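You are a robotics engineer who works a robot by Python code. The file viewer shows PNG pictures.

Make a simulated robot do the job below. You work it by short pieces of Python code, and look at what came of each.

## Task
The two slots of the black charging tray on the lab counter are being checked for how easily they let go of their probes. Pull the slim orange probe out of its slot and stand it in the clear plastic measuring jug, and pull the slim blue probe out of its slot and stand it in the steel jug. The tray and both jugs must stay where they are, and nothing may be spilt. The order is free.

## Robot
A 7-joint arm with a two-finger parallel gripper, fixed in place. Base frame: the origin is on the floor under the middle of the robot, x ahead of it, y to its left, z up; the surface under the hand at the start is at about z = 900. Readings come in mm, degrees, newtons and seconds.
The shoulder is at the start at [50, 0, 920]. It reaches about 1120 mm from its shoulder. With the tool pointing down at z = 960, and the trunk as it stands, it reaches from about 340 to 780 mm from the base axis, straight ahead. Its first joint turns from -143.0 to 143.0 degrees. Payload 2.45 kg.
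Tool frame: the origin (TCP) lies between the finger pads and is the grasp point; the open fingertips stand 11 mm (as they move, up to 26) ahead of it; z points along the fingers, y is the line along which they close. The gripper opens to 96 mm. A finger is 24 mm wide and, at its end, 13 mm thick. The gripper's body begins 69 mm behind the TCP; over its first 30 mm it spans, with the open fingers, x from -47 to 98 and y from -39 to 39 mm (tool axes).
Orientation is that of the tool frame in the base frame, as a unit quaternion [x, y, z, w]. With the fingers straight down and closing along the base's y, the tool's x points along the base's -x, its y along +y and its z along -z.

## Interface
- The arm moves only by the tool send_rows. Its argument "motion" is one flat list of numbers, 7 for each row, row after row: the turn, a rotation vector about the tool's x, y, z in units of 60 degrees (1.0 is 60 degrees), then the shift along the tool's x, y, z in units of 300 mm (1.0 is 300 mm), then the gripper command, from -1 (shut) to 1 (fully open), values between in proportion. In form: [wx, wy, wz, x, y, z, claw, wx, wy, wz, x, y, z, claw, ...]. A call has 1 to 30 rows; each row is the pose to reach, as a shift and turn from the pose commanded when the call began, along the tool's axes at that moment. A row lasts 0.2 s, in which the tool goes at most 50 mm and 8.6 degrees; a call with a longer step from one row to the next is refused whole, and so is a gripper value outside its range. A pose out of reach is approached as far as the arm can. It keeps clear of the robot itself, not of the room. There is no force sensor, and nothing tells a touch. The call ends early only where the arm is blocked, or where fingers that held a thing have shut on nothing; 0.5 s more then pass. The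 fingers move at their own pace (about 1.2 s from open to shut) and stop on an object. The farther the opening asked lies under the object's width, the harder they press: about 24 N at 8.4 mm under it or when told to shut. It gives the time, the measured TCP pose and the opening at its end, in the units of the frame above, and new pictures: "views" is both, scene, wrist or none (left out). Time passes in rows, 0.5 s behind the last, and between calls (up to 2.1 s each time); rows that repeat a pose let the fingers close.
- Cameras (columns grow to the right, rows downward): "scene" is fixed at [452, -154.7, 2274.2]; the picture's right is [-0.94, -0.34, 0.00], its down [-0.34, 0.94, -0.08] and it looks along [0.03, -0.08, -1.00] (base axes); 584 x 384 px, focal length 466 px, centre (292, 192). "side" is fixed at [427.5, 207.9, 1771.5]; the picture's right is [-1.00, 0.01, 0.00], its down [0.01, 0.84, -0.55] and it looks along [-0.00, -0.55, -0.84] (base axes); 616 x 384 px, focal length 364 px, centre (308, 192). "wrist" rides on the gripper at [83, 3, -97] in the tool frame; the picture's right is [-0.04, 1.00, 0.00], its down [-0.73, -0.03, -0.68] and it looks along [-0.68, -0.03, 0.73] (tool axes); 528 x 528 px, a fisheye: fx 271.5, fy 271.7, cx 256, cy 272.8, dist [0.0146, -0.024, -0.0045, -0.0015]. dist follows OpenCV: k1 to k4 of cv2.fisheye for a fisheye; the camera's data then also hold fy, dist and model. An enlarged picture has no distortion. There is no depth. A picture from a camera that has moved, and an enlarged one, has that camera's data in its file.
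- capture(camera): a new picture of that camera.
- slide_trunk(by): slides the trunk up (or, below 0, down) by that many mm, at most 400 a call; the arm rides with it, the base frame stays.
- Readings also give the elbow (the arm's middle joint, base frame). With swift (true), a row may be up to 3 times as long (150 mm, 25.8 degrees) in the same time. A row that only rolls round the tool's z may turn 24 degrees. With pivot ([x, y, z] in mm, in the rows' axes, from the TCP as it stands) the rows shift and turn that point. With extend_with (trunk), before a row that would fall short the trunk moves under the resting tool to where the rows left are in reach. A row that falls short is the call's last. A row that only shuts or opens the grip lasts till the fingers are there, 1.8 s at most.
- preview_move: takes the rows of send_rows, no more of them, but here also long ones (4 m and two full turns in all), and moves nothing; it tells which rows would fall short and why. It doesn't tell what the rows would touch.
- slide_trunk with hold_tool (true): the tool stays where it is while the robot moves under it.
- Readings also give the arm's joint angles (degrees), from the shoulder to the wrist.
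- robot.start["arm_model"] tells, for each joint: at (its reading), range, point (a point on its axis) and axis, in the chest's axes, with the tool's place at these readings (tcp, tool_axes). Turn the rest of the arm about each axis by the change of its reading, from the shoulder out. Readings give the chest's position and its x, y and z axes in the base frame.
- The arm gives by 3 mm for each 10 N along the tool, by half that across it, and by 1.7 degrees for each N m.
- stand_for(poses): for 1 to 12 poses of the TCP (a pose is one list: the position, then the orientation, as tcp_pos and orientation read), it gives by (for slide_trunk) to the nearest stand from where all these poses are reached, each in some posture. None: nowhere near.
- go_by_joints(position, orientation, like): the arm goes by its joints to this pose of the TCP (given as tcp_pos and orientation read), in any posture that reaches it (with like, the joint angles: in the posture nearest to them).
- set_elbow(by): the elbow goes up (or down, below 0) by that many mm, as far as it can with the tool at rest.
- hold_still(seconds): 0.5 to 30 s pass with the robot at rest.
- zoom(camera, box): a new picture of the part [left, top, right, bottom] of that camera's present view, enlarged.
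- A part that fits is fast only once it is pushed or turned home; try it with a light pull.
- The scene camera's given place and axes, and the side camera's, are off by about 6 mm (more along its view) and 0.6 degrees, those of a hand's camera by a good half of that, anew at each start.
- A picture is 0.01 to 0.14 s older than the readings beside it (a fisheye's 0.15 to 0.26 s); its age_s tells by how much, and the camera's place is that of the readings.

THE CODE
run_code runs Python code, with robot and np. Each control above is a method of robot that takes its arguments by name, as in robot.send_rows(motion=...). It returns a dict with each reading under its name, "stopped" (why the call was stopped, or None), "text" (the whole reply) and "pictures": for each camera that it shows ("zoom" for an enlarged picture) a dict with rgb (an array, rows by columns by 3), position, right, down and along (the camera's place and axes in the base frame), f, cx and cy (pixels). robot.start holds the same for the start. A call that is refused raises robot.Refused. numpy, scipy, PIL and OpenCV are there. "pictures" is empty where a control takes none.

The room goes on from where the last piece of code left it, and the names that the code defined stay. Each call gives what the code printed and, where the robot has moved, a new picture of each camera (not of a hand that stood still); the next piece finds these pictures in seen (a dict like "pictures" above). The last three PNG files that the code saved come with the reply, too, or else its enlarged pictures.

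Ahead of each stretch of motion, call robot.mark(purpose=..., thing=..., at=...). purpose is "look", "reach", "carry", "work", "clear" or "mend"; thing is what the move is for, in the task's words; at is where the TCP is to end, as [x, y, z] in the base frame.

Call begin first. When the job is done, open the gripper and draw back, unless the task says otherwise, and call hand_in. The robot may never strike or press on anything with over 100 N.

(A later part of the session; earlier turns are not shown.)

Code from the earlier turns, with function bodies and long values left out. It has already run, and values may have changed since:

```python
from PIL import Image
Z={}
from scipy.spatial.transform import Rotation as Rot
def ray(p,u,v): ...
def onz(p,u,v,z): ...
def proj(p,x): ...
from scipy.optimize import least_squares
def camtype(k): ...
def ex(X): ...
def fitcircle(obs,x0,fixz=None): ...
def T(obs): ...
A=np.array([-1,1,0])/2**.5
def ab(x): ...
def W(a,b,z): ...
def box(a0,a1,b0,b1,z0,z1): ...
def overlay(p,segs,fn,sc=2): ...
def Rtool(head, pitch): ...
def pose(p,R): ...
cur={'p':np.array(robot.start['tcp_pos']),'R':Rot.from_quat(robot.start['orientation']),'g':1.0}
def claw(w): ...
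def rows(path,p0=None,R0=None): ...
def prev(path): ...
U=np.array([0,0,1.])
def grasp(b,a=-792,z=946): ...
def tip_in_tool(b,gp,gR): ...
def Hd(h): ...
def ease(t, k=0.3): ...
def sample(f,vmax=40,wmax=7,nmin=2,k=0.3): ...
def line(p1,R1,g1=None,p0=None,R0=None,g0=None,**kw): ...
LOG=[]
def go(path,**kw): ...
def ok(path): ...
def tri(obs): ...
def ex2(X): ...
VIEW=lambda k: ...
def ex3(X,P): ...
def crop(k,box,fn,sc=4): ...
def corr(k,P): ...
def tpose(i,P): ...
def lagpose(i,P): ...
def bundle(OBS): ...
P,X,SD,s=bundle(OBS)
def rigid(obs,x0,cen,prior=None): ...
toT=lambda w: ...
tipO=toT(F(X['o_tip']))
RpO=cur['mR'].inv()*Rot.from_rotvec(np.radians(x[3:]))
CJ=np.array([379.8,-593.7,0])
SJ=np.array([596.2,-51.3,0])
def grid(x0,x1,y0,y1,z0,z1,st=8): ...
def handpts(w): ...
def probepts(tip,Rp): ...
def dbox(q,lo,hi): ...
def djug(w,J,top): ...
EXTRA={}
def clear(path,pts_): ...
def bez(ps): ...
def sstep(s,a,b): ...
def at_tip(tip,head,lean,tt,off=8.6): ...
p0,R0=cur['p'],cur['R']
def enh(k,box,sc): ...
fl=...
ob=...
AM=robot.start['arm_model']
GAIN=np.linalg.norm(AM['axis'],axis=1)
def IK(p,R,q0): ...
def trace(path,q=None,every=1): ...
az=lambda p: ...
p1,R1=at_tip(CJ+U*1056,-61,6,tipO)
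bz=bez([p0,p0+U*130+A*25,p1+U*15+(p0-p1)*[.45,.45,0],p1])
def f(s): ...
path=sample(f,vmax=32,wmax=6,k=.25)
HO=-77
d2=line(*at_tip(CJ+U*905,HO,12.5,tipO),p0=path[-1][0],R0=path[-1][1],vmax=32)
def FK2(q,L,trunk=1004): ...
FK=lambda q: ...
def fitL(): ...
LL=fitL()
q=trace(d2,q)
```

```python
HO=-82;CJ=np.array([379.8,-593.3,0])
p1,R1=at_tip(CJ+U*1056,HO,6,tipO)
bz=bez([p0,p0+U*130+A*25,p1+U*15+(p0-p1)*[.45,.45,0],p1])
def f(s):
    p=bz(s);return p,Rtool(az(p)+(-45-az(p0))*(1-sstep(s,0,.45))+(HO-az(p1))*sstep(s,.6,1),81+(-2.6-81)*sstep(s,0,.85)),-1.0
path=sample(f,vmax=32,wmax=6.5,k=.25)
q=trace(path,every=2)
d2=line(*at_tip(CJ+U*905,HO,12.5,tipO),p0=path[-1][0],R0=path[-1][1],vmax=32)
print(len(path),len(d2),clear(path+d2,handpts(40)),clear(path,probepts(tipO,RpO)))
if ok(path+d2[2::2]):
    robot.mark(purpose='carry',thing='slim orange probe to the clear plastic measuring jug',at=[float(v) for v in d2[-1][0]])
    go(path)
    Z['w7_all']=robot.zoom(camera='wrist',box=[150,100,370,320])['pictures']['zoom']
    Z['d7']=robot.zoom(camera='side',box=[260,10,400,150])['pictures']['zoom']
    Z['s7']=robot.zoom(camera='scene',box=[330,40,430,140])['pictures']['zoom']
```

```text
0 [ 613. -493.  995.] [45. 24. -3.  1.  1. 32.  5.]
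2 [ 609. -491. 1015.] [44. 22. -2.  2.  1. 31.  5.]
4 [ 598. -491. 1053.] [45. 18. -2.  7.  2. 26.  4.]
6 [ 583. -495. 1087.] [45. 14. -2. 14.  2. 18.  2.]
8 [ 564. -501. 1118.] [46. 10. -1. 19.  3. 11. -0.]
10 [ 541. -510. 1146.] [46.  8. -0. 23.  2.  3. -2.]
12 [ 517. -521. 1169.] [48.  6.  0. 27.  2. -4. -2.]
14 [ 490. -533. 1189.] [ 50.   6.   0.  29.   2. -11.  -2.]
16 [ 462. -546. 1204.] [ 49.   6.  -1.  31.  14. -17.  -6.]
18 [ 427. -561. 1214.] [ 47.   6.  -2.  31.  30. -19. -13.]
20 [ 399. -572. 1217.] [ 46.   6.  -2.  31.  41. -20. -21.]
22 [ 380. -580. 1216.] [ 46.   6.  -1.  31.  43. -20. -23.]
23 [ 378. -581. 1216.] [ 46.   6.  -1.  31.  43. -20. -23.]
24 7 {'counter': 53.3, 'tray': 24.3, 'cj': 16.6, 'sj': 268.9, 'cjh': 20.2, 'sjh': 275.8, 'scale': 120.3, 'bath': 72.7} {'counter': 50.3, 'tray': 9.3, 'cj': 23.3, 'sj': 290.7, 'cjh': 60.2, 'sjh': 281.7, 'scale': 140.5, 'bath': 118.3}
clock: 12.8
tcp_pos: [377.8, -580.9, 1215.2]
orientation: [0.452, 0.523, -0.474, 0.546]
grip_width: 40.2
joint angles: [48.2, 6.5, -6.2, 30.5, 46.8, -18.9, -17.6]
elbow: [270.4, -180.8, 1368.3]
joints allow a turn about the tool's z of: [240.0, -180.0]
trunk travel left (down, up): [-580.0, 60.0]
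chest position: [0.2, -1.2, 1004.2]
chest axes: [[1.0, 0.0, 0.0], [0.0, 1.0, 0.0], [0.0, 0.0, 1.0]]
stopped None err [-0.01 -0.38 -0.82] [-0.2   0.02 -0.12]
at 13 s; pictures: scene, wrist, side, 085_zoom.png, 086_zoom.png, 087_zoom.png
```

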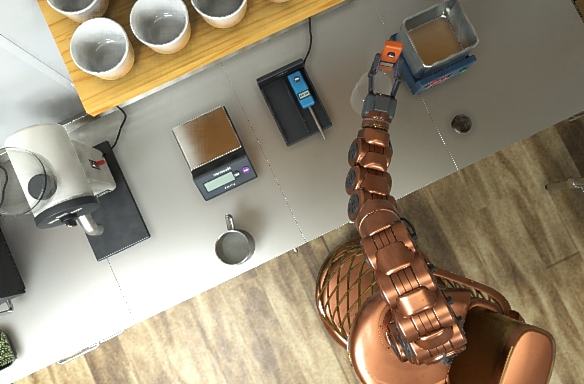

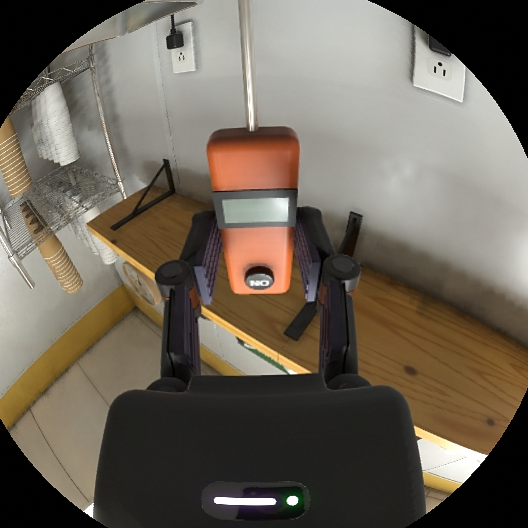

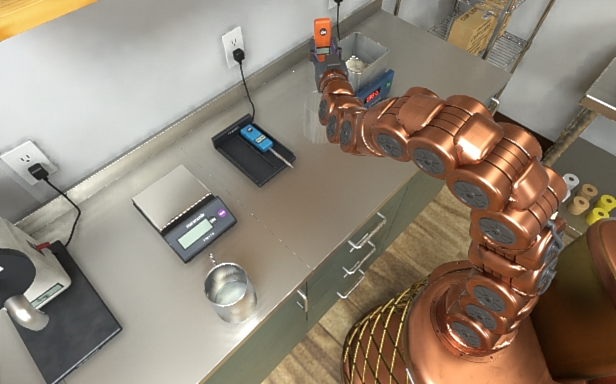

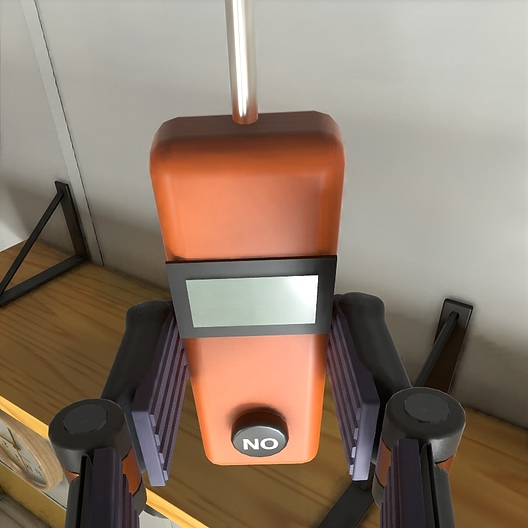

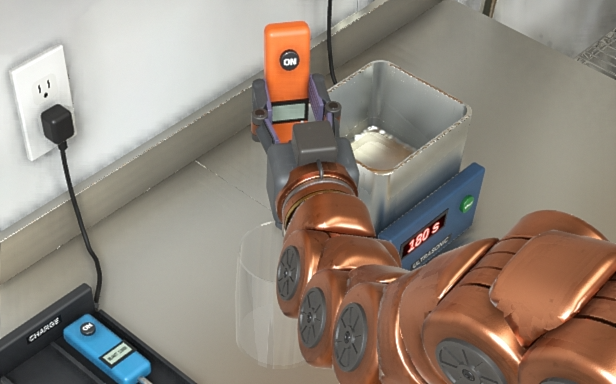

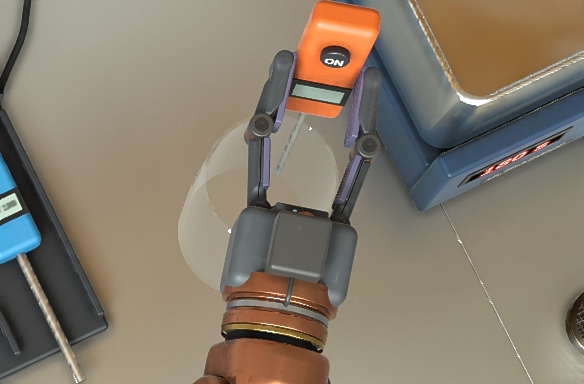

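```python
C={k:corr(k,P) for k in Z}
tw=cur['mp']+cur['mR'].apply(tipO);print(tw,proj(C['s7'],tw),onz(C['s7'],279,169,tw[2]))
onT=np.array([15.49,0.18,15.])+RpO.apply(X['o_on']-X['o_lcd'])
ow=cur['mp']+cur['mR'].apply(onT);print(ow,proj(C['s7'],ow),proj(C['d7'],ow),T([('s7',335,61),('d7',290,61)]))
def circ(c,r,z,n=48):
    a=np.linspace(0,2*np.pi,n+1);v=np.stack([c[0]+r*np.cos(a),c[1]+r*np.sin(a),z+0*a],1);return list(zip(v[:-1:2],v[1::2]))
overlay(C['w_cj'],circ(CJ,48.5,1029)+circ(CJ,45.5,1029),'a.png')
Image.fromarray(enh('w_cj',[160,270,420,500],4)).save('b.png')
```

```text
[ 379.48 -593.65 1055.18] [278.35 169.58] [ 379.14 -594.14 1055.18]
[ 379.91 -596.18 1250.39] [335.87  62.37] [290.38  59.06] (array([ 380.23, -598.09, 1247.3 ]), array([0.18, 0.18]))
at 13 s; pictures: a.png, b.png
```

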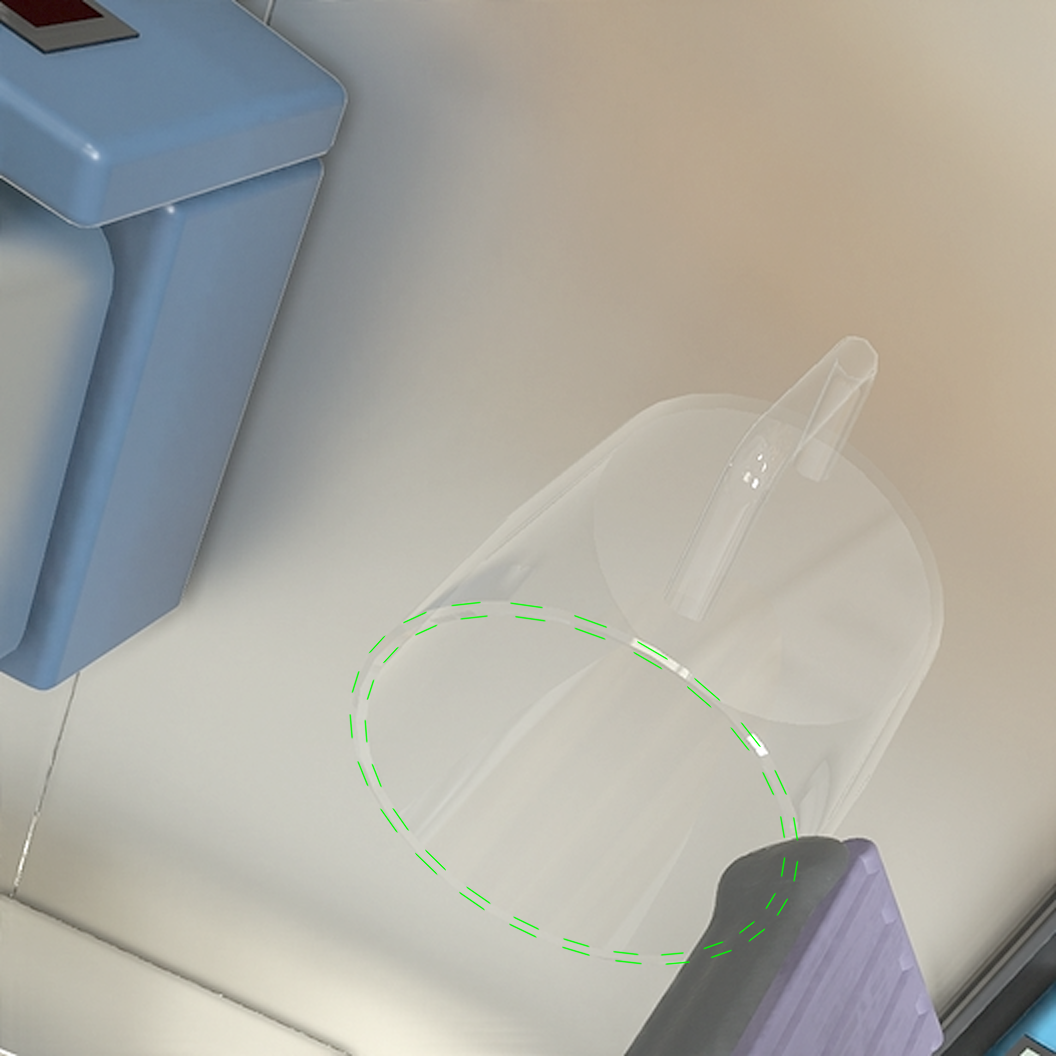

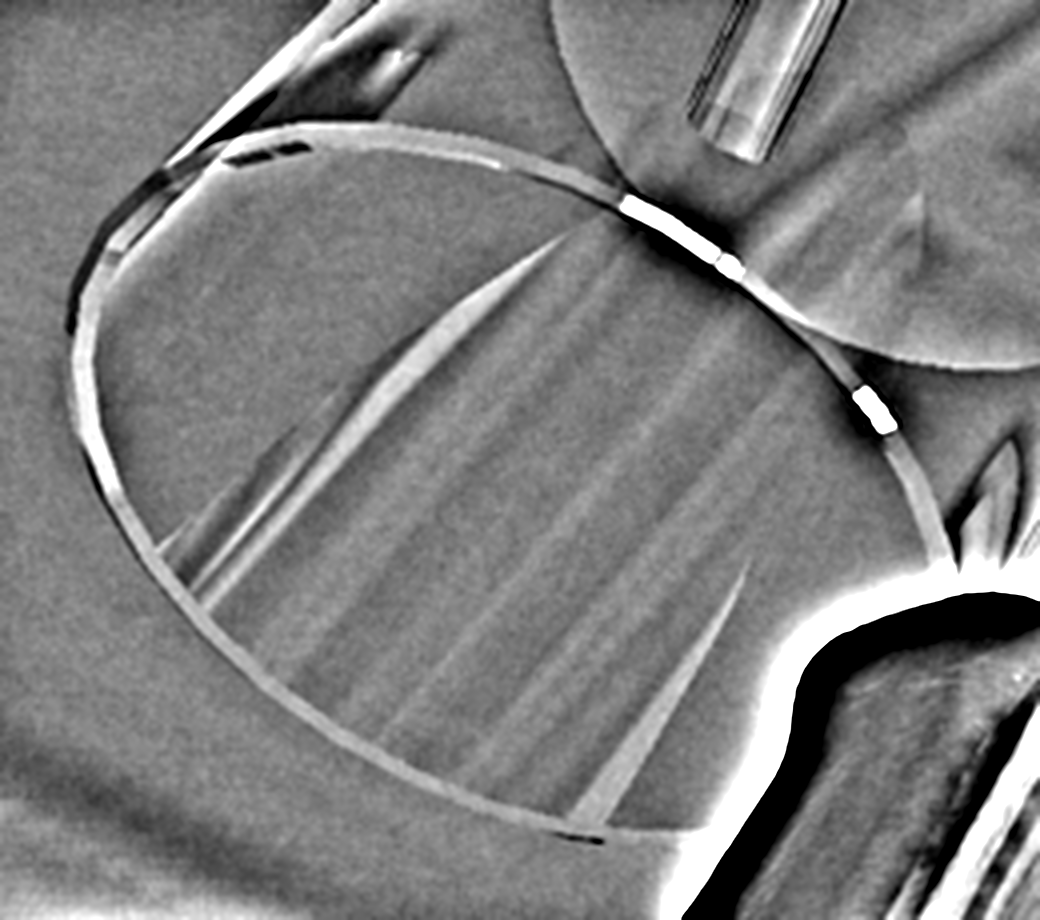

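```python
def lower(J,head,z0,z1,l0,l1,tt,off=8.6):
    S=[.05,.18,.35,.52,.68,.81,.90,.96,.99,1.0]
    return [at_tip(J+U*(z0+(z1-z0)*s),head,l0+(l1-l0)*s,tt,off)+(-1.0,) for s in S]
path=lower(CJ,HO,1056,905.3,6,12.2,tipO)
print(clear(path,handpts(40)),clear(path,probepts(tipO,RpO)))
if ok(path):
    go(path)
    Z['w8_all']=robot.zoom(camera='wrist',box=[110,20,410,320])['pictures']['zoom']
    Z['d8']=robot.zoom(camera='side',box=[275,60,370,155])['pictures']['zoom']
    Z['s8']=robot.zoom(camera='scene',box=[335,50,420,135])['pictures']['zoom']
    print(cur['mp']+cur['mR'].apply(tipO))
```

```text
{'counter': 53.2, 'tray': 46.3, 'cj': 17.3, 'sj': 268.5, 'cjh': 20.2, 'sjh': 291.2, 'scale': 217.6, 'bath': 73.2} {'counter': 4.7, 'tray': 121.8, 'cj': 1.5, 'sj': 529.5, 'cjh': 43.8, 'sjh': 524.7, 'scale': 390.3, 'bath': 77.1}
clock: 15.0
tcp_pos: [378.7, -597.3, 1065.4]
orientation: [0.478, 0.55, -0.45, 0.516]
grip_width: 40.2
joint angles: [47.6, 11.5, -2.7, 31.2, 40.6, -22.5, -9.8]
elbow: [296.9, -244.5, 1281.2]
joints allow a turn about the tool's z of: [220.0, -190.0]
trunk travel left (down, up): [-580.0, 60.0]
chest position: [0.2, -1.2, 1004.2]
chest axes: [[1.0, 0.0, 0.0], [0.0, 1.0, 0.0001], [0.0, -0.0001, 1.0]]
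stopped None err [-1.52  0.41 -0.38] [ 0.08 -0.03 -0.09]
[ 378.02 -593.02  904.92]
at 15 s; pictures: scene, wrist, side, 091_zoom.png, 092_zoom.png, 093_zoom.png
```

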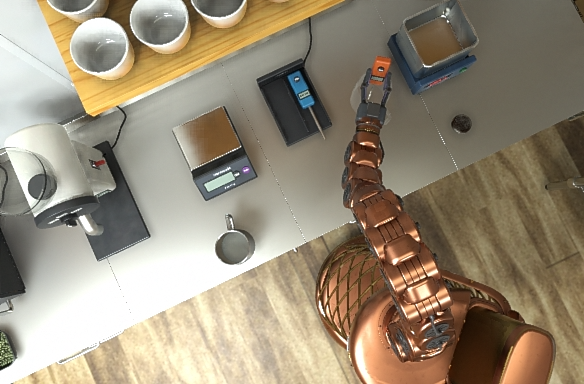

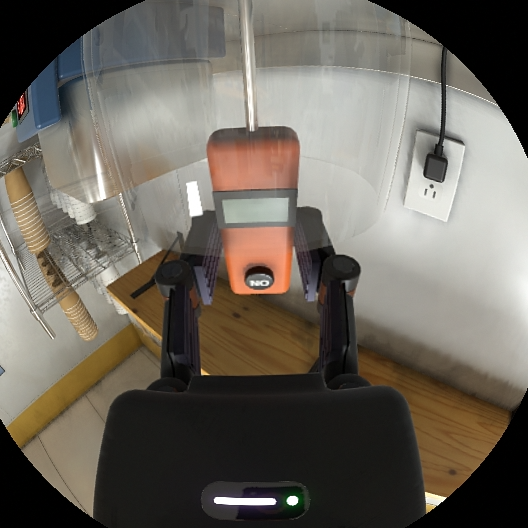

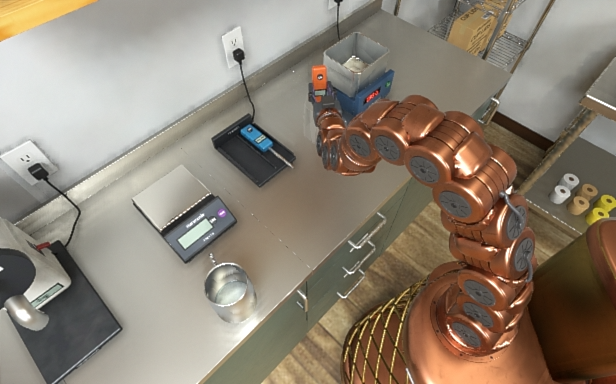

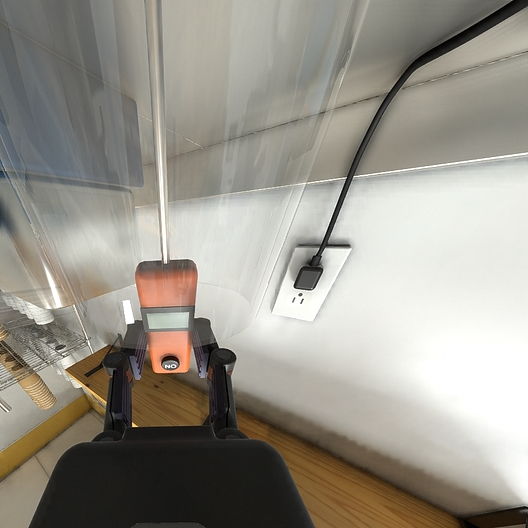

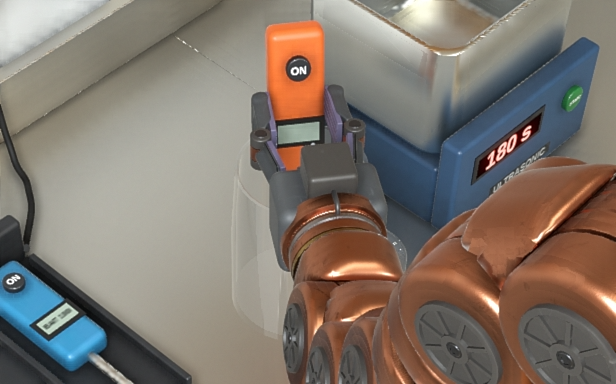

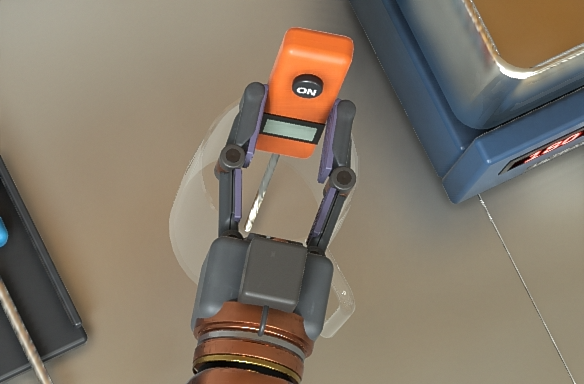

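```python
pr,Rr=cur['p'].copy(),cur['R']
back=pr-Hd(HO)*45+U*28
robot.mark(purpose='clear',thing='slim orange probe in the clear plastic measuring jug',at=[float(v) for v in back])
path=[(pr,Rr,claw(56))]+line(back,Rr,claw(56),g0=claw(56),vmax=20)
print(len(path),clear(path,handpts(56)))
if ok(path):
    go(path)
    Z['d9']=robot.zoom(camera='side',box=[275,60,370,155])['pictures']['zoom']
    Z['s9']=robot.zoom(camera='scene',box=[335,50,420,135])['pictures']['zoom']
    Z['s9_tray']=robot.zoom(camera='scene',box=[245,55,345,155])['pictures']['zoom']
```

```text
5 {'counter': 53.2, 'tray': 46.3, 'cj': 17.3, 'sj': 240.3, 'cjh': 20.2, 'sjh': 269.0, 'scale': 217.6, 'bath': 66.8}
clock: 16.8
tcp_pos: [375.0, -551.7, 1093.9]
orientation: [0.477, 0.552, -0.449, 0.516]
grip_width: 56.4
joint angles: [43.3, 9.0, -3.0, 33.2, 44.6, -22.7, -10.1]
elbow: [291.2, -201.5, 1314.8]
joints allow a turn about the tool's z of: [230.0, -190.0]
trunk travel left (down, up): [-580.0, 60.0]
chest position: [0.3, -1.0, 1004.4]
chest axes: [[1.0, 0.0, -0.0001], [0.0, 1.0, -0.0001], [0.0001, 0.0001, 1.0]]
stopped None err [1.04 1.45 0.12] [-0.14  0.09 -0.21]
at 17 s; pictures: scene, wrist, side, 097_zoom.png, 098_zoom.png, 099_zoom.png
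```

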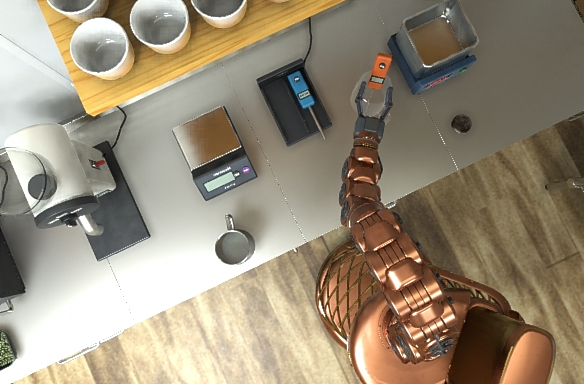

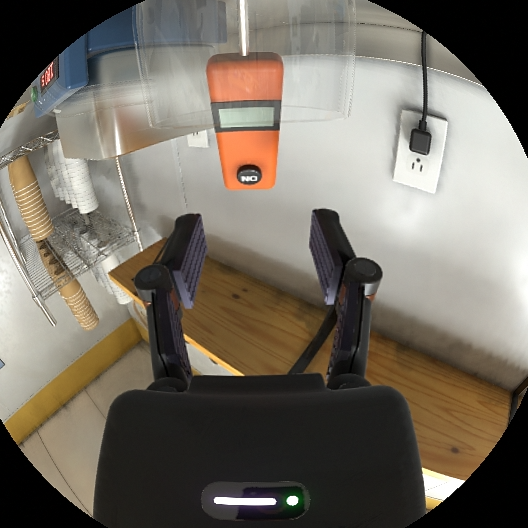

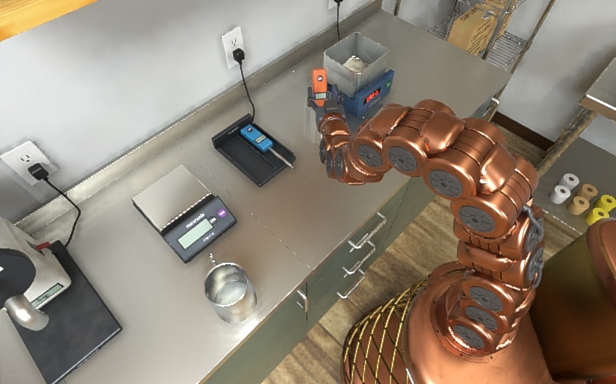

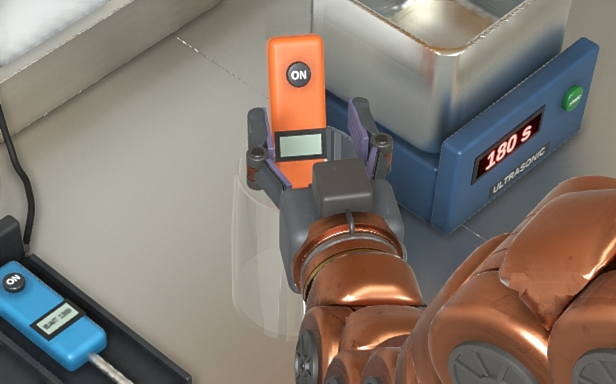

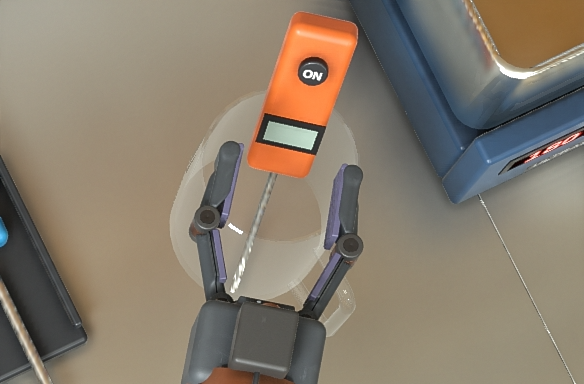

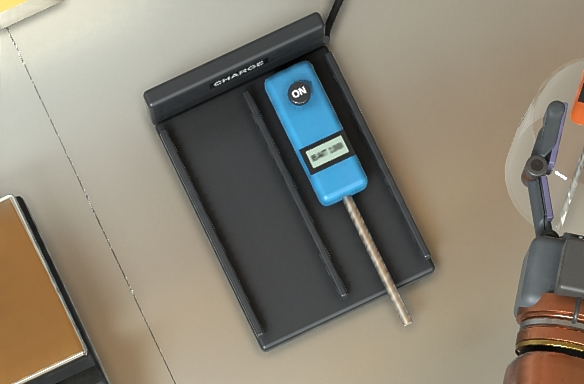

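```python
from scipy.spatial import cKDTree
C={k:corr(k,P) for k in Z}
on=T([('s9',313,74),('d9',299,75)]);lc=T([('s9',291,135),('d9',301,145)]);tp=onz(C['s9'],233,292,904)
print(on,lc,tp,np.linalg.norm(tp[:2]-CJ[:2]))
Rg=Rtool(HO,30-8.6)*RpO
x,F=rigid([('o_on','s9',313,74),('o_on','d9',299,75),('o_lcd','s9',291,135),('o_lcd','d9',301,145),('o_tip','s9',233,292),('o_root','s9',274,173)],np.r_[lc[0]-X['o_lcd'],np.degrees(Rg.as_rotvec())],X['o_lcd'])
Ro=Rot.from_rotvec(np.radians(x[3:]));print('lean',np.degrees(np.arccos(-Ro.apply(A)[2])),F(X['o_tip']))
EXTRA['orange']=cKDTree(probepts(F(X['o_tip']),Ro))
for n,uv in(('b_on',(299,93)),('b_lcd',(326,153)),('b_tip',(408,323))):print(n,ab(onz(C['s9_tray'],*uv,X[n][2])),ab(X[n]))
for n,uv in(('b_on',(12,280)),('b_lcd',(57,319))):print(n,ab(onz(C['d9'],*uv,X[n][2])))
gp,gR=grasp(19.6,-790,951.7);pre=gp-gR.apply([0,0,50])
p0,R0=cur['p'].copy(),cur['R']
bz=bez([p0,p0+U*55-Hd(HO)*15+[35,0,0],pre+U*120+A*30,pre])
def f(s):
    p=bz(s);return p,Rtool(az(p)+(HO-az(p0))*(1-sstep(s,0.0,.5))+(-45-az(pre))*sstep(s,.7,1),3.6+(81-3.6)*sstep(s,0.05,1)),claw(56)
path=sample(f,vmax=32,wmax=7,k=.25)
q=trace(path,every=2)
print(len(path),clear(path,handpts(56)),ok(path+[(gp,gR,0)]))
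```

```text
(array([ 382.02, -636.17, 1077.46]), array([0.04, 0.04])) (array([ 379.91, -613.62, 1033.09]), array([0.09, 0.09])) [ 374.17 -547.32  904.  ] 46.32718878623677
fit [-229.55 -124.78   99.12  -50.84  -28.79  -33.51] max res 2.935962375222952
lean 32.60532290660738 [ 374.01 -547.02  904.03]
b_on [-826.83   19.33  939.19] [-826.84   15.1   939.19]
b_lcd [-776.79   20.06  934.02] [-776.95   14.94  934.02]
b_tip [-632.68   18.37  919.57] [-632.59   15.02  919.57]
b_on [-828.19   19.6   939.19]
b_lcd [-777.83   19.16  934.02]
0 [ 376. -552. 1096.] [ 43.   9.  -3.  33.  44. -23. -10.]
2 [ 391. -547. 1110.] [ 44.   8.  -2.  33.  38. -21. -11.]
4 [ 413. -542. 1119.] [ 48.   6.  -1.  33.  26. -16. -12.]
6 [ 438. -538. 1121.] [ 50.   6.   1.  30.  20.  -9. -16.]
8 [ 464. -534. 1116.] [ 52.   7.  -0.  26.  19.  -0. -18.]
10 [ 495. -531. 1104.] [55.  9. -5. 21. 15.  9. -8.]
12 [ 524. -530. 1083.] [55. 13. -5. 15.  8. 18. -2.]
14 [ 549. -532. 1050.] [51. 19. -3.  7.  3. 28.  0.]
16 [ 564. -537. 1014.] [49. 23. -1.  2.  1. 32. -1.]
18 [ 567. -539. 1001.] [48. 23. -1.  1.  1. 32. -1.]
19 {'counter': 73.5, 'tray': 32.5, 'cj': 50.1, 'sj': 239.4, 'cjh': 56.9, 'sjh': 268.4, 'scale': 177.6, 'bath': 95.6, 'orange': 57.5} True
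at 17 s; pictures: scene, wrist, side
```

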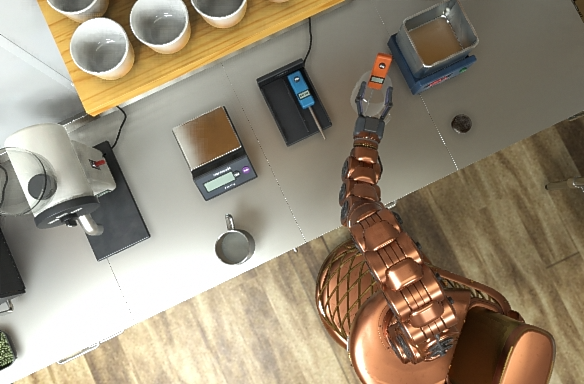

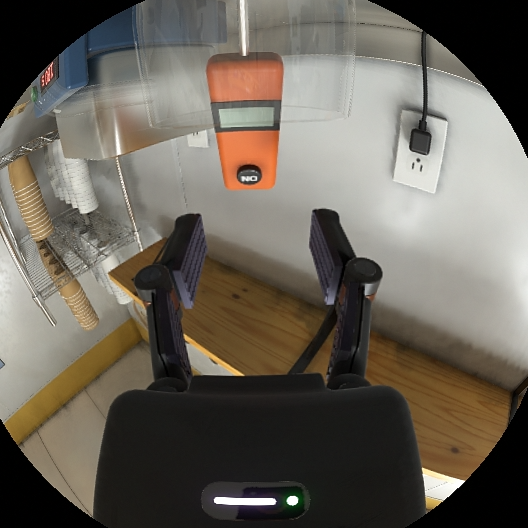

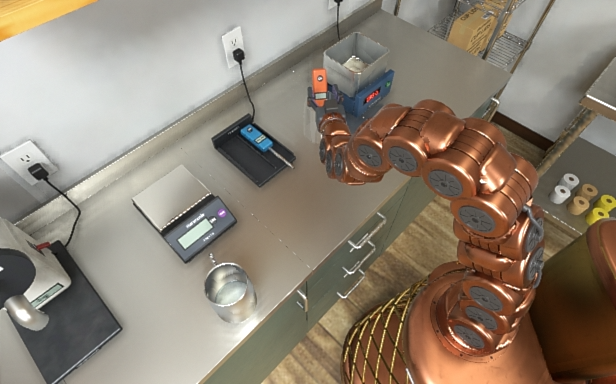

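```python
robot.mark(purpose='reach',thing='slim blue probe',at=[float(v) for v in gp])
go(path)
Z['wa_all']=robot.zoom(camera='wrist',box=[160,90,360,290])['pictures']['zoom']
Z['da']=robot.zoom(camera='side',box=[222,100,286,164])['pictures']['zoom']
Z['sa']=robot.zoom(camera='scene',box=[335,50,420,135])['pictures']['zoom']
print(ab(cur['mp']),ab(cur['p']))
```

```text
clock: 20.9
tcp_pos: [567.3, -539.2, 1002.0]
orientation: [0.382, 0.921, -0.029, 0.07]
grip_width: 56.4
joint angles: [50.0, 23.5, -2.4, 0.9, 1.7, 32.3, -0.1]
elbow: [376.1, -346.5, 1249.8]
joints allow a turn about the tool's z of: [180.0, -170.0]
trunk travel left (down, up): [-580.0, 60.0]
chest position: [0.3, -1.3, 1004.4]
chest axes: [[1.0, 0.0001, -0.0001], [-0.0001, 1.0, 0.0002], [0.0001, -0.0002, 1.0]]
stopped None err [0.36 0.02 0.92] [0.   0.31 0.05]
[-782.41   19.87 1002.  ] [-782.18   19.6  1001.08]
at 21 s; pictures: scene, wrist, side, 104_zoom.png, 105_zoom.png, 106_zoom.png
```

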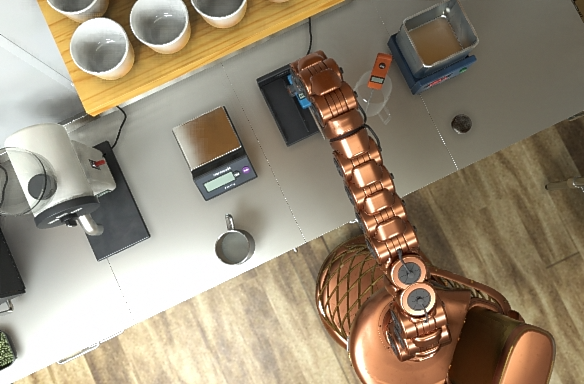

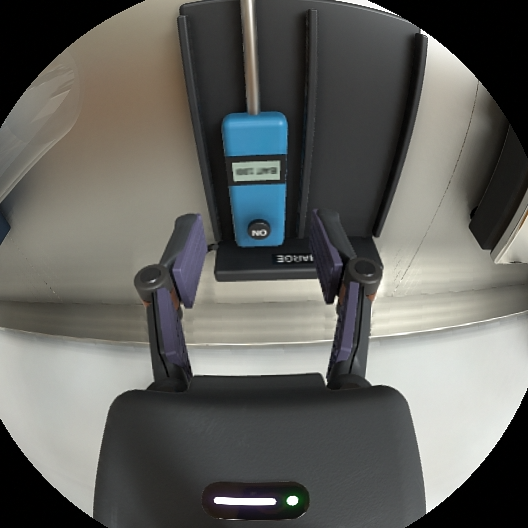

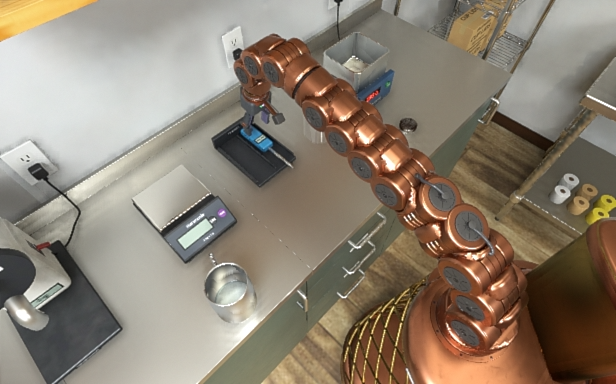

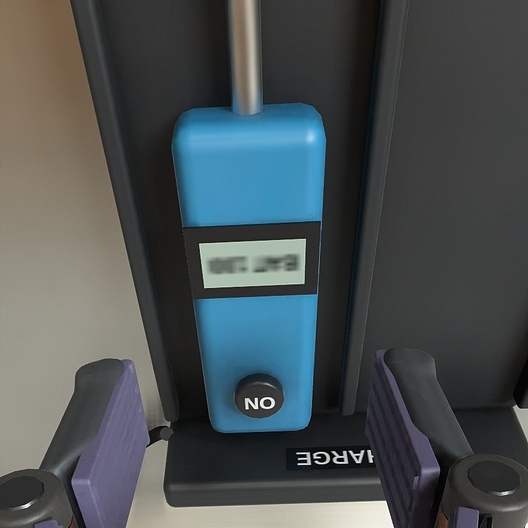

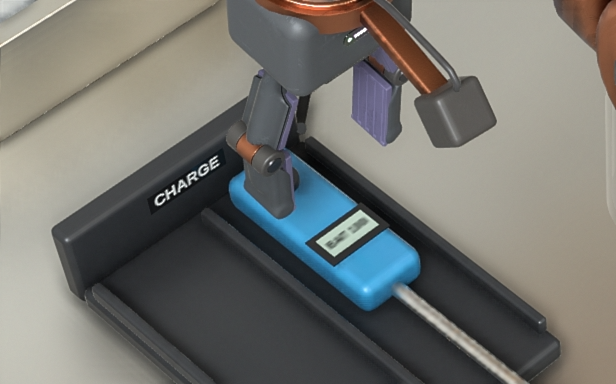

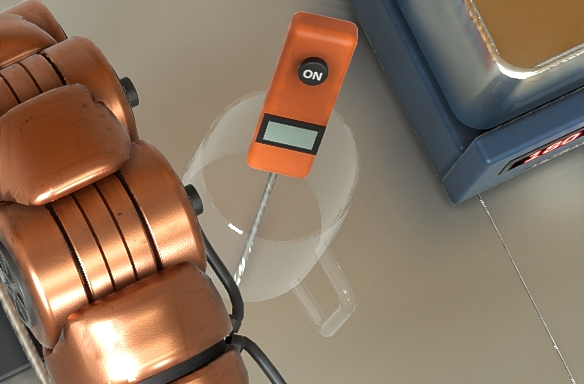

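```python
C={k:corr(k,P) for k in Z}
e=[ab(onz(C['wa_all'],u,v,z)) for u,v,z in((259.5,403,939.2),(253,264,934),(247.5,107,920))]
print(e)
db=np.mean([v[1] for v in e])-ab(cur['mp'])[1];print('side offset',db)
if abs(db)<2.5:
    gp,gR=grasp(19.6+db*0.6,-790,951.7);p0=cur['p'].copy()
    path=[(p0+(gp-p0)*s,gR,claw(52)) for s in(.12,.38,.66,.87,.97,1.0)]
    if ok(path):
        go(path);print(ab(cur['mp']))
        Z['wb_all']=robot.zoom(camera='wrist',box=[150,100,370,320])['pictures']['zoom']
        Z['db']=robot.zoom(camera='side',box=[222,100,286,164])['pictures']['zoom']
```

```text
[array([-826.83,   20.29,  939.2 ]), array([-778.13,   20.01,  934.  ]), array([-743.69,   20.09,  920.  ])]
side offset 0.26178982306530685
clock: 22.4
tcp_pos: [572.3, -544.8, 951.4]
orientation: [0.382, 0.921, -0.029, 0.07]
grip_width: 52.2
joint angles: [49.6, 24.2, -2.2, 2.3, 1.4, 29.8, -0.2]
elbow: [384.2, -352.6, 1224.9]
joints allow a turn about the tool's z of: [180.0, -170.0]
trunk travel left (down, up): [-580.0, 60.0]
chest position: [0.2, -1.3, 1004.4]
chest axes: [[1.0, 0.0, 0.0], [0.0, 1.0, 0.0002], [0.0, -0.0002, 1.0]]
stopped None err [-0.28 -0.16 -0.3 ] [0.   0.31 0.05]
[-789.91   19.45  951.4 ]
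at 22 s; pictures: scene, wrist, side, 110_zoom.png, 111_zoom.png
```

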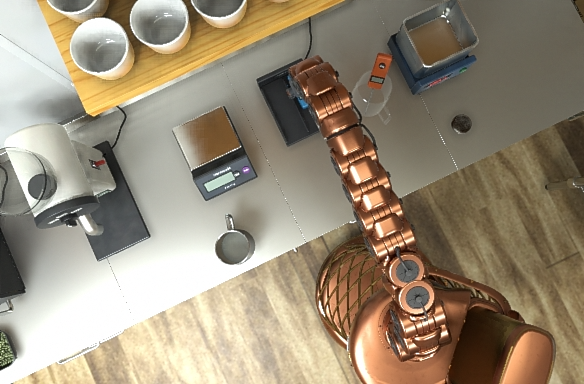

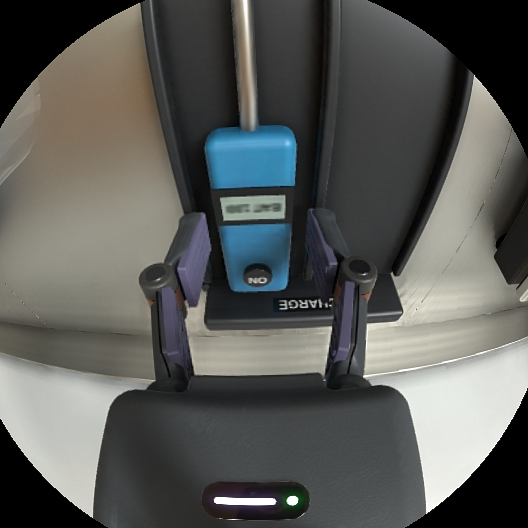

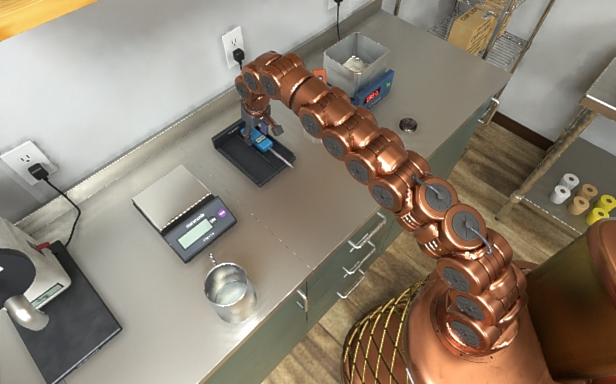

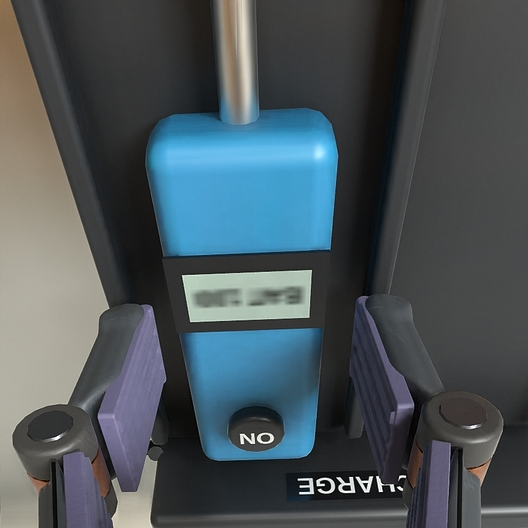

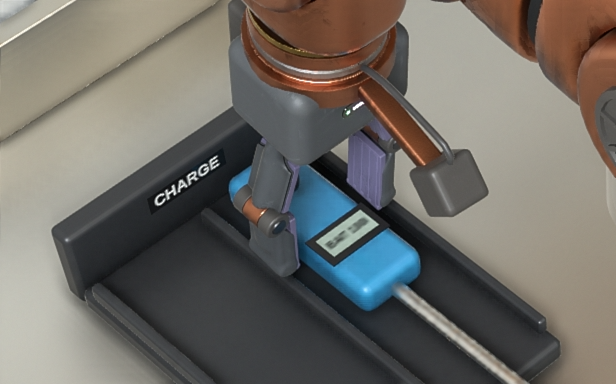

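```python
r=go([(cur['p'],cur['R'],-1.0)])
if 34<r['grip_width']<43:
    up=gp+U*45+A*7
    robot.mark(purpose='work',thing='slim blue probe: pull it out of its slot',at=[float(v) for v in up])
    path=line(up,gR,vmax=11)
    if ok(path):
        go(path)
        Z['wc_all']=robot.zoom(camera='wrist',box=[150,100,370,320])['pictures']['zoom']
        Z['dc']=robot.zoom(camera='side',box=[205,100,305,200])['pictures']['zoom']
```

```text
clock: 23.2
tcp_pos: [572.4, -544.9, 951.6]
orientation: [0.382, 0.921, -0.029, 0.07]
grip_width: 40.1
joint angles: [49.6, 24.2, -2.2, 2.2, 1.4, 29.8, -0.2]
elbow: [382.3, -349.9, 1220.0]
joints allow a turn about the tool's z of: [180.0, -170.0]
trunk travel left (down, up): [-580.0, 60.0]
chest position: [0.2, -1.2, 1004.4]
chest axes: [[1.0, 0.0, 0.0], [0.0, 1.0, 0.0001], [0.0, -0.0001, 1.0]]
stopped None err [-0.18 -0.26 -0.1 ] [0.   0.31 0.05]
clock: 24.8
tcp_pos: [569.3, -539.2, 996.7]
orientation: [0.382, 0.921, -0.03, 0.071]
grip_width: 40.1
joint angles: [49.1, 23.6, -1.8, 1.0, 1.3, 32.1, -0.3]
elbow: [375.5, -345.6, 1246.2]
joints allow a turn about the tool's z of: [180.0, -170.0]
trunk travel left (down, up): [-580.0, 60.0]
chest position: [0.2, -1.2, 1004.4]
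chest axes: [[1.0, 0.0, 0.0], [0.0, 1.0, 0.0001], [0.0, -0.0001, 1.0]]
stopped None err [1.67 0.49 0.  ] [0.07 0.16 0.05]
at 25 s; pictures: scene, wrist, side, 116_zoom.png, 117_zoom.png
```

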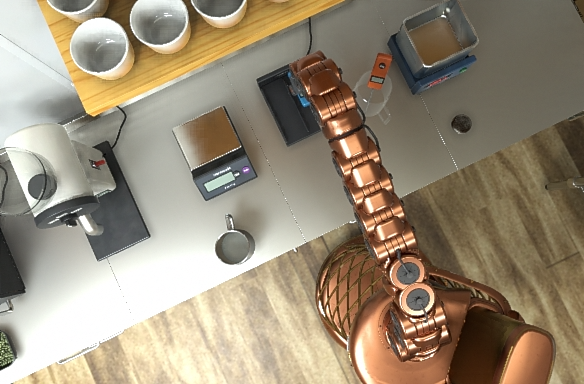

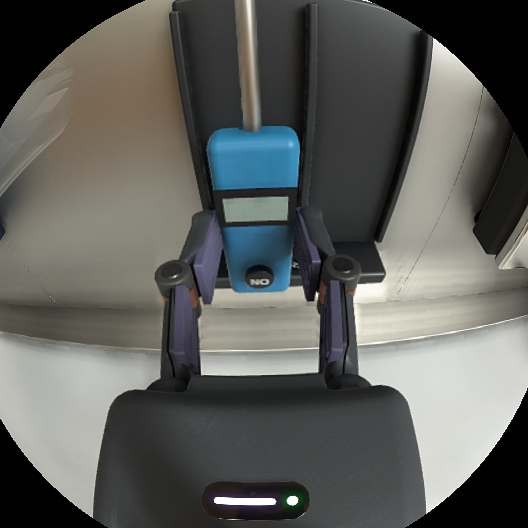

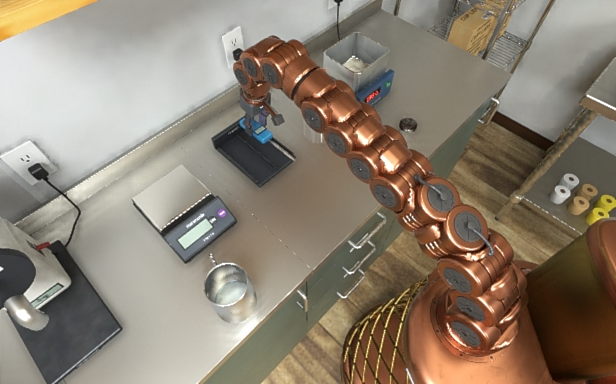

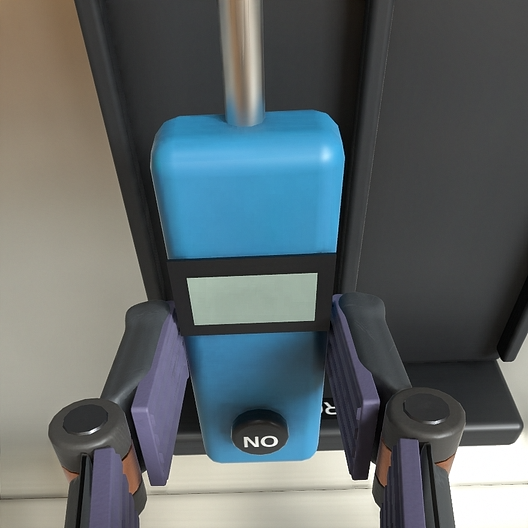

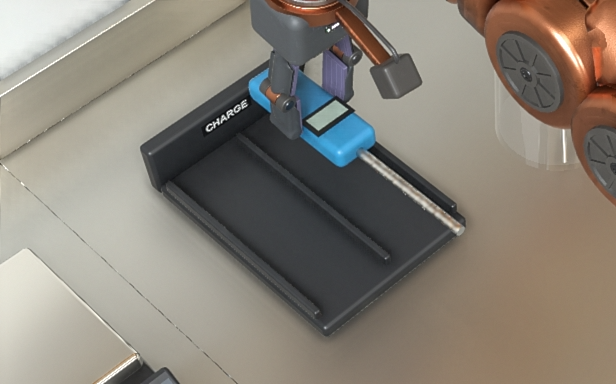

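```python
C={k:corr(k,P) for k in Z}
x,F=rigid([('o_l1','wc_all',187.5,277.5),('o_l2','wc_all',318,272.5),('o_l3','wc_all',315,321),('o_l4','wc_all',194.5,325.5),('o_on','wc_all',260.5,441.5),('o_root','wc_all',246,120),('o_tip','dc',461,231),('o_root','dc',362,153),('o_lcd','dc',327,116)],[-50,-45,45,0,0,0],X['o_lcd'])
tipB=toT(F(X['o_tip']));RpB=cur['mR'].inv()*Rot.from_rotvec(np.radians(x[3:]))
offB=np.degrees(np.arcsin(-RpB.apply(A)[2]))
print('tip in tool',tipB,'axis',RpB.apply(A),offB)
p0,R0=cur['p'].copy(),cur['R']
def planB(HB):
    p1,R1=at_tip(SJ+Hd(HB)*5+U*1056,HB,22,tipB,offB)
    bz=bez([p0,p0+U*150+A*40,p1+U*25+(p0-p1)*[.4,.4,0],p1])
    def f(s):
        p=bz(s);return p,Rtool(az(p)+(-45-az(p0))*(1-sstep(s,0,.4))+(HB-az(p1))*sstep(s,.55,1),81+(22-offB-81)*sstep(s,0,.75)),-1.0
    path=sample(f,vmax=38,wmax=6.5,k=.25)
    S=[.05,.18,.35,.52,.68,.81,.90,.96,.99,1.0]
    low=[at_tip(SJ+Hd(HB)*(5-45*s)+U*(1056+(906.3-1056)*s),HB,22+7*s,tipB,offB)+(-1.0,) for s in S]
    p,R,_=low[-1]
    out=[(p+U*50-Hd(HB)*30,R,1),(p+U*130-Hd(HB)*60,R,1)]
    return path,low,out
for HB in(-20,-35,-50):
    path,low,out=planB(HB);print('HB',HB,len(path))
    q=trace(path,every=3);q=trace(low+out,q,every=9)
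    print(clear(path+low,handpts(40)),clear(path,probepts(tipB,RpB)),clear(path+low,probepts(tipB,RpB))['sj'],ok(path[-26:]+[low[4],low[-1]]+out))
```

```text
fit [-50.11 -41.13  44.17  -0.24  -0.03   0.18] max res 1.3292554372055179
tip in tool [160.89  -1.42   7.56] axis [ 0.99 -0.   -0.15] 8.65032263007401
HB -20 23
0 [ 567. -539. 1000.] [49. 23. -2.  2.  1. 32. -0.]
3 [ 561. -522. 1045.] [48. 20. -2.  6.  2. 29. -0.]
6 [ 563. -472. 1105.] [45. 11. -2. 16.  4. 17. -2.]
9 [ 572. -402. 1152.] [39.  6. -1. 24.  6.  6. -4.]
12 [ 586. -320. 1187.] [30.  2.  1. 30.  4. -5. -5.]
15 [ 605. -213. 1212.] [ 17.   0.  -3.  34.  16. -10.  -5.]
18 [ 622. -113. 1218.] [  2.   0.  -8.  33.  35. -10. -10.]
21 [ 629.  -65. 1215.] [ -4.   0.  -7.  33.  40. -10. -15.]
22 [ 629.  -62. 1214.] [ -4.   0.  -7.  33.  41. -10. -17.]
0 [ 628.  -61. 1207.] [ -5.   0.  -6.  34.  41. -11. -17.]
9 [ 605.  -53. 1060.] [ -8.   4.  -1.  37.  33. -18.  -9.]
11 [ 549.  -32. 1190.] [-14.  -3.  -5.  36.  58. -10. -32.]
would fall short: row 25, 26, 27 (row 25: joint 4 at its end (1 is at the shoulder); short by 30.0 mm and 1.0 degrees; another posture of the arm reaches the last pose; with extend_with the robot looks for a place from which the rows are in reach)
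{'counter': 70.2, 'tray': 29.2, 'cj': 95.3, 'sj': 10.5, 'cjh': 152.2, 'sjh': 25.1, 'scale': 140.8, 'bath': 235.3, 'orange': 133.2} {'counter': 53.7, 'tray': 12.7, 'cj': 106.0, 'sj': 29.4, 'cjh': 156.3, 'sjh': 46.1, 'scale': 91.8, 'bath': 273.8, 'orange': 140.4} 0.1 False
HB -35 23
0 [ 567. -539. 1000.] [49. 23. -2.  2.  1. 32. -0.]
3 [ 561. -522. 1044.] [48. 20. -2.  6.  2. 29. -0.]
6 [ 562. -474. 1104.] [46. 12. -2. 16.  4. 17. -2.]
9 [ 571. -406. 1151.] [39.  6. -1. 24.  6.  6. -4.]
12 [ 584. -326. 1186.] [31.  2.  1. 30.  4. -5. -5.]
15 [ 602. -220. 1212.] [ 14.   1.  -8.  33.  32. -10.  -7.]
18 [ 619. -121. 1218.] [ -3.   2. -12.  32.  77. -10. -35.]
21 [ 625.  -73. 1215.] [-11.   2.  -9.  31.  80. -13. -42.]
22 [ 626.  -70. 1214.] [-11.   2.  -8.  31.  79. -13. -42.]
0 [ 624.  -69. 1207.] [-12.   2.  -7.  32.  77. -14. -41.]
9 [ 604.  -55. 1060.] [-17.   6.  -2.  35.  63. -18. -20.]
11 [ 555.  -21. 1190.] [-25.  -1.  -0.  34.  86. -18. -52.]
{'counter': 70.2, 'tray': 29.2, 'cj': 95.3, 'sj': 10.5, 'cjh': 152.2, 'sjh': 28.4, 'scale': 147.1, 'bath': 235.3, 'orange': 133.2} {'counter': 53.7, 'tray': 12.7, 'cj': 106.0, 'sj': 29.3, 'cjh': 156.3, 'sjh': 46.0, 'scale': 92.2, 'bath': 273.8, 'orange': 140.3} 0.1 True
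HB -50 23
0 [ 567. -539. 1000.] [49. 23. -2.  2.  1. 32. -0.]
3 [ 561. -523. 1044.] [48. 20. -2.  6.  2. 29. -0.]
6 [ 561. -475. 1103.] [46. 12. -2. 16.  4. 17. -2.]
9 [ 569. -409. 1151.] [39.  6. -1. 24.  6.  6. -4.]
12 [ 581. -330. 1186.] [31.  2.  1. 30.  4. -5. -5.]
15 [ 598. -226. 1211.] [ 12.   1. -13.  32.  49.  -9. -12.]
18 [ 613. -127. 1218.] [ -8.   4.  -8.  29.  97. -17. -53.]
21 [ 619.  -80. 1215.] [-16.   4.  -6.  28.  98. -19. -55.]
22 [ 620.  -77. 1214.] [-16.   4.  -6.  29.  97. -20. -55.]
0 [ 619.  -76. 1207.] [-17.   5.  -5.  29.  96. -20. -54.]
9 [ 603.  -57. 1060.] [-21.   8.  -2.  32.  88. -20. -32.]
11 [ 564.  -11. 1190.] [-31.   3.  -0.  30. 102. -23. -57.]
{'counter': 70.2, 'tray': 29.2, 'cj': 95.3, 'sj': 10.5, 'cjh': 152.2, 'sjh': 31.2, 'scale': 149.5, 'bath': 235.3, 'orange': 133.2} {'counter': 53.7, 'tray': 12.7, 'cj': 106.0, 'sj': 29.2, 'cjh': 156.3, 'sjh': 45.9, 'scale': 93.3, 'bath': 273.8, 'orange': 140.3} 0.1 True
at 25 s; pictures: scene, wrist, side
```

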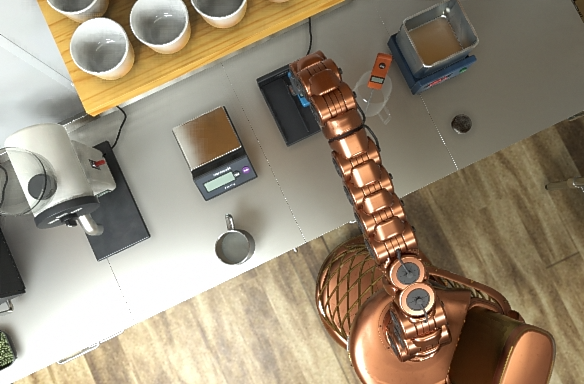

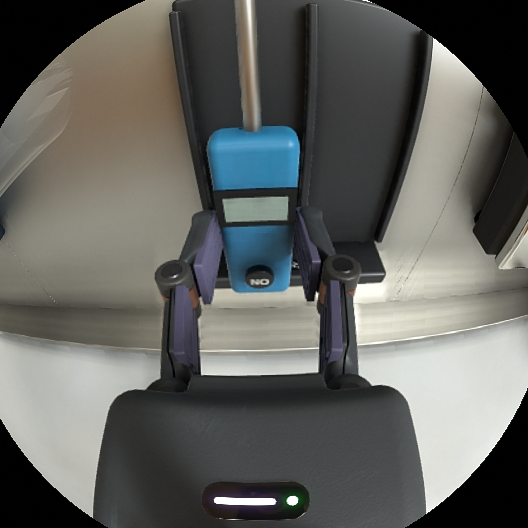

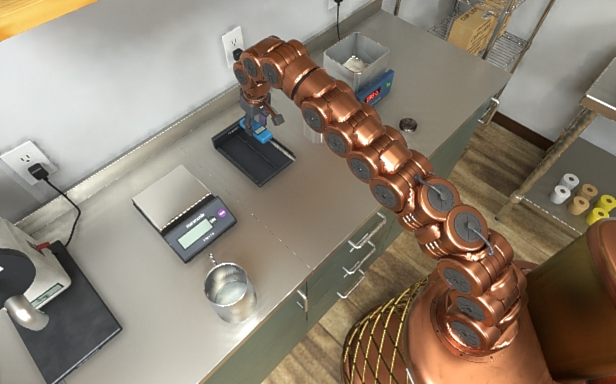

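```python
tipB=(tipB+tipO+[0.4,0,0.6])/2
HB=-45
def planB2():
    p1,R1=at_tip(SJ+Hd(HB)*5+U*1056,HB,22,tipB,offB)
    bz=bez([p0,p0+U*150+A*40,p1+U*25+(p0-p1)*[.4,.4,0],p1])
    return sample(lambda s:(bz(s),Rtool(HB,81+(22-offB-81)*s),-1.0),vmax=36,wmax=6.5,k=.25)
path=planB2();_,low,out=planB(HB)
q=trace(path,every=2);q=trace(low+out,q,every=3)
print(len(path),clear(path+low,handpts(40)),clear(path,probepts(tipB,RpB)),ok(path[-26:]+[low[4],low[-1]]+out))
```

```text
0 [ 567. -539. 1000.] [49. 23. -2.  2.  1. 31. -0.]
2 [ 563. -531. 1025.] [49. 20. -2.  6.  2. 28. -0.]
4 [ 560. -504. 1072.] [48. 15. -2. 11.  3. 22.  0.]
6 [ 564. -454. 1121.] [45. 11. -3. 17.  3. 17.  4.]
8 [ 572. -394. 1158.] [40.  7. -5. 21.  3. 12. 10.]
10 [ 582. -330. 1185.] [34.  4. -9. 24.  3.  9. 19.]
12 [ 593. -263. 1204.] [ 27.   2. -15.  26.   4.   6.  32.]
14 [ 605. -194. 1215.] [ 19.   1. -23.  27.   5.   5.  47.]
16 [ 615. -129. 1218.] [ 12.   1. -31.  28.   5.   6.  63.]
18 [ 620.  -89. 1216.] [  7.   1. -35.  27.   0.   7.  76.]
20 [ 622.  -76. 1214.] [  5.   2. -35.  27.  -7.   7.  85.]
0 [ 621.  -75. 1206.] [  3.   2. -35.  28. -11.   7.  88.]
3 [ 612.  -66. 1134.] [ -4.   4. -35.  30. -18.   6. 103.]
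6 [ 605.  -59. 1075.] [ -8.   6. -35.  31. -25.   5. 116.]
9 [ 603.  -58. 1060.] [ -9.   7. -34.  32. -35.   5. 126.]
11 [ 561.  -15. 1190.] [-18.   2. -22.  30. -41.  12. 108.]
21 {'counter': 70.2, 'tray': 29.2, 'cj': 95.2, 'sj': 10.2, 'cjh': 152.1, 'sjh': 30.4, 'scale': 151.9, 'bath': 235.3, 'orange': 133.1} {'counter': 54.3, 'tray': 13.3, 'cj': 106.9, 'sj': 32.6, 'cjh': 157.1, 'sjh': 54.4, 'scale': 136.9, 'bath': 274.6, 'orange': 141.3} True
at 25 s; pictures: scene, wrist, side
```

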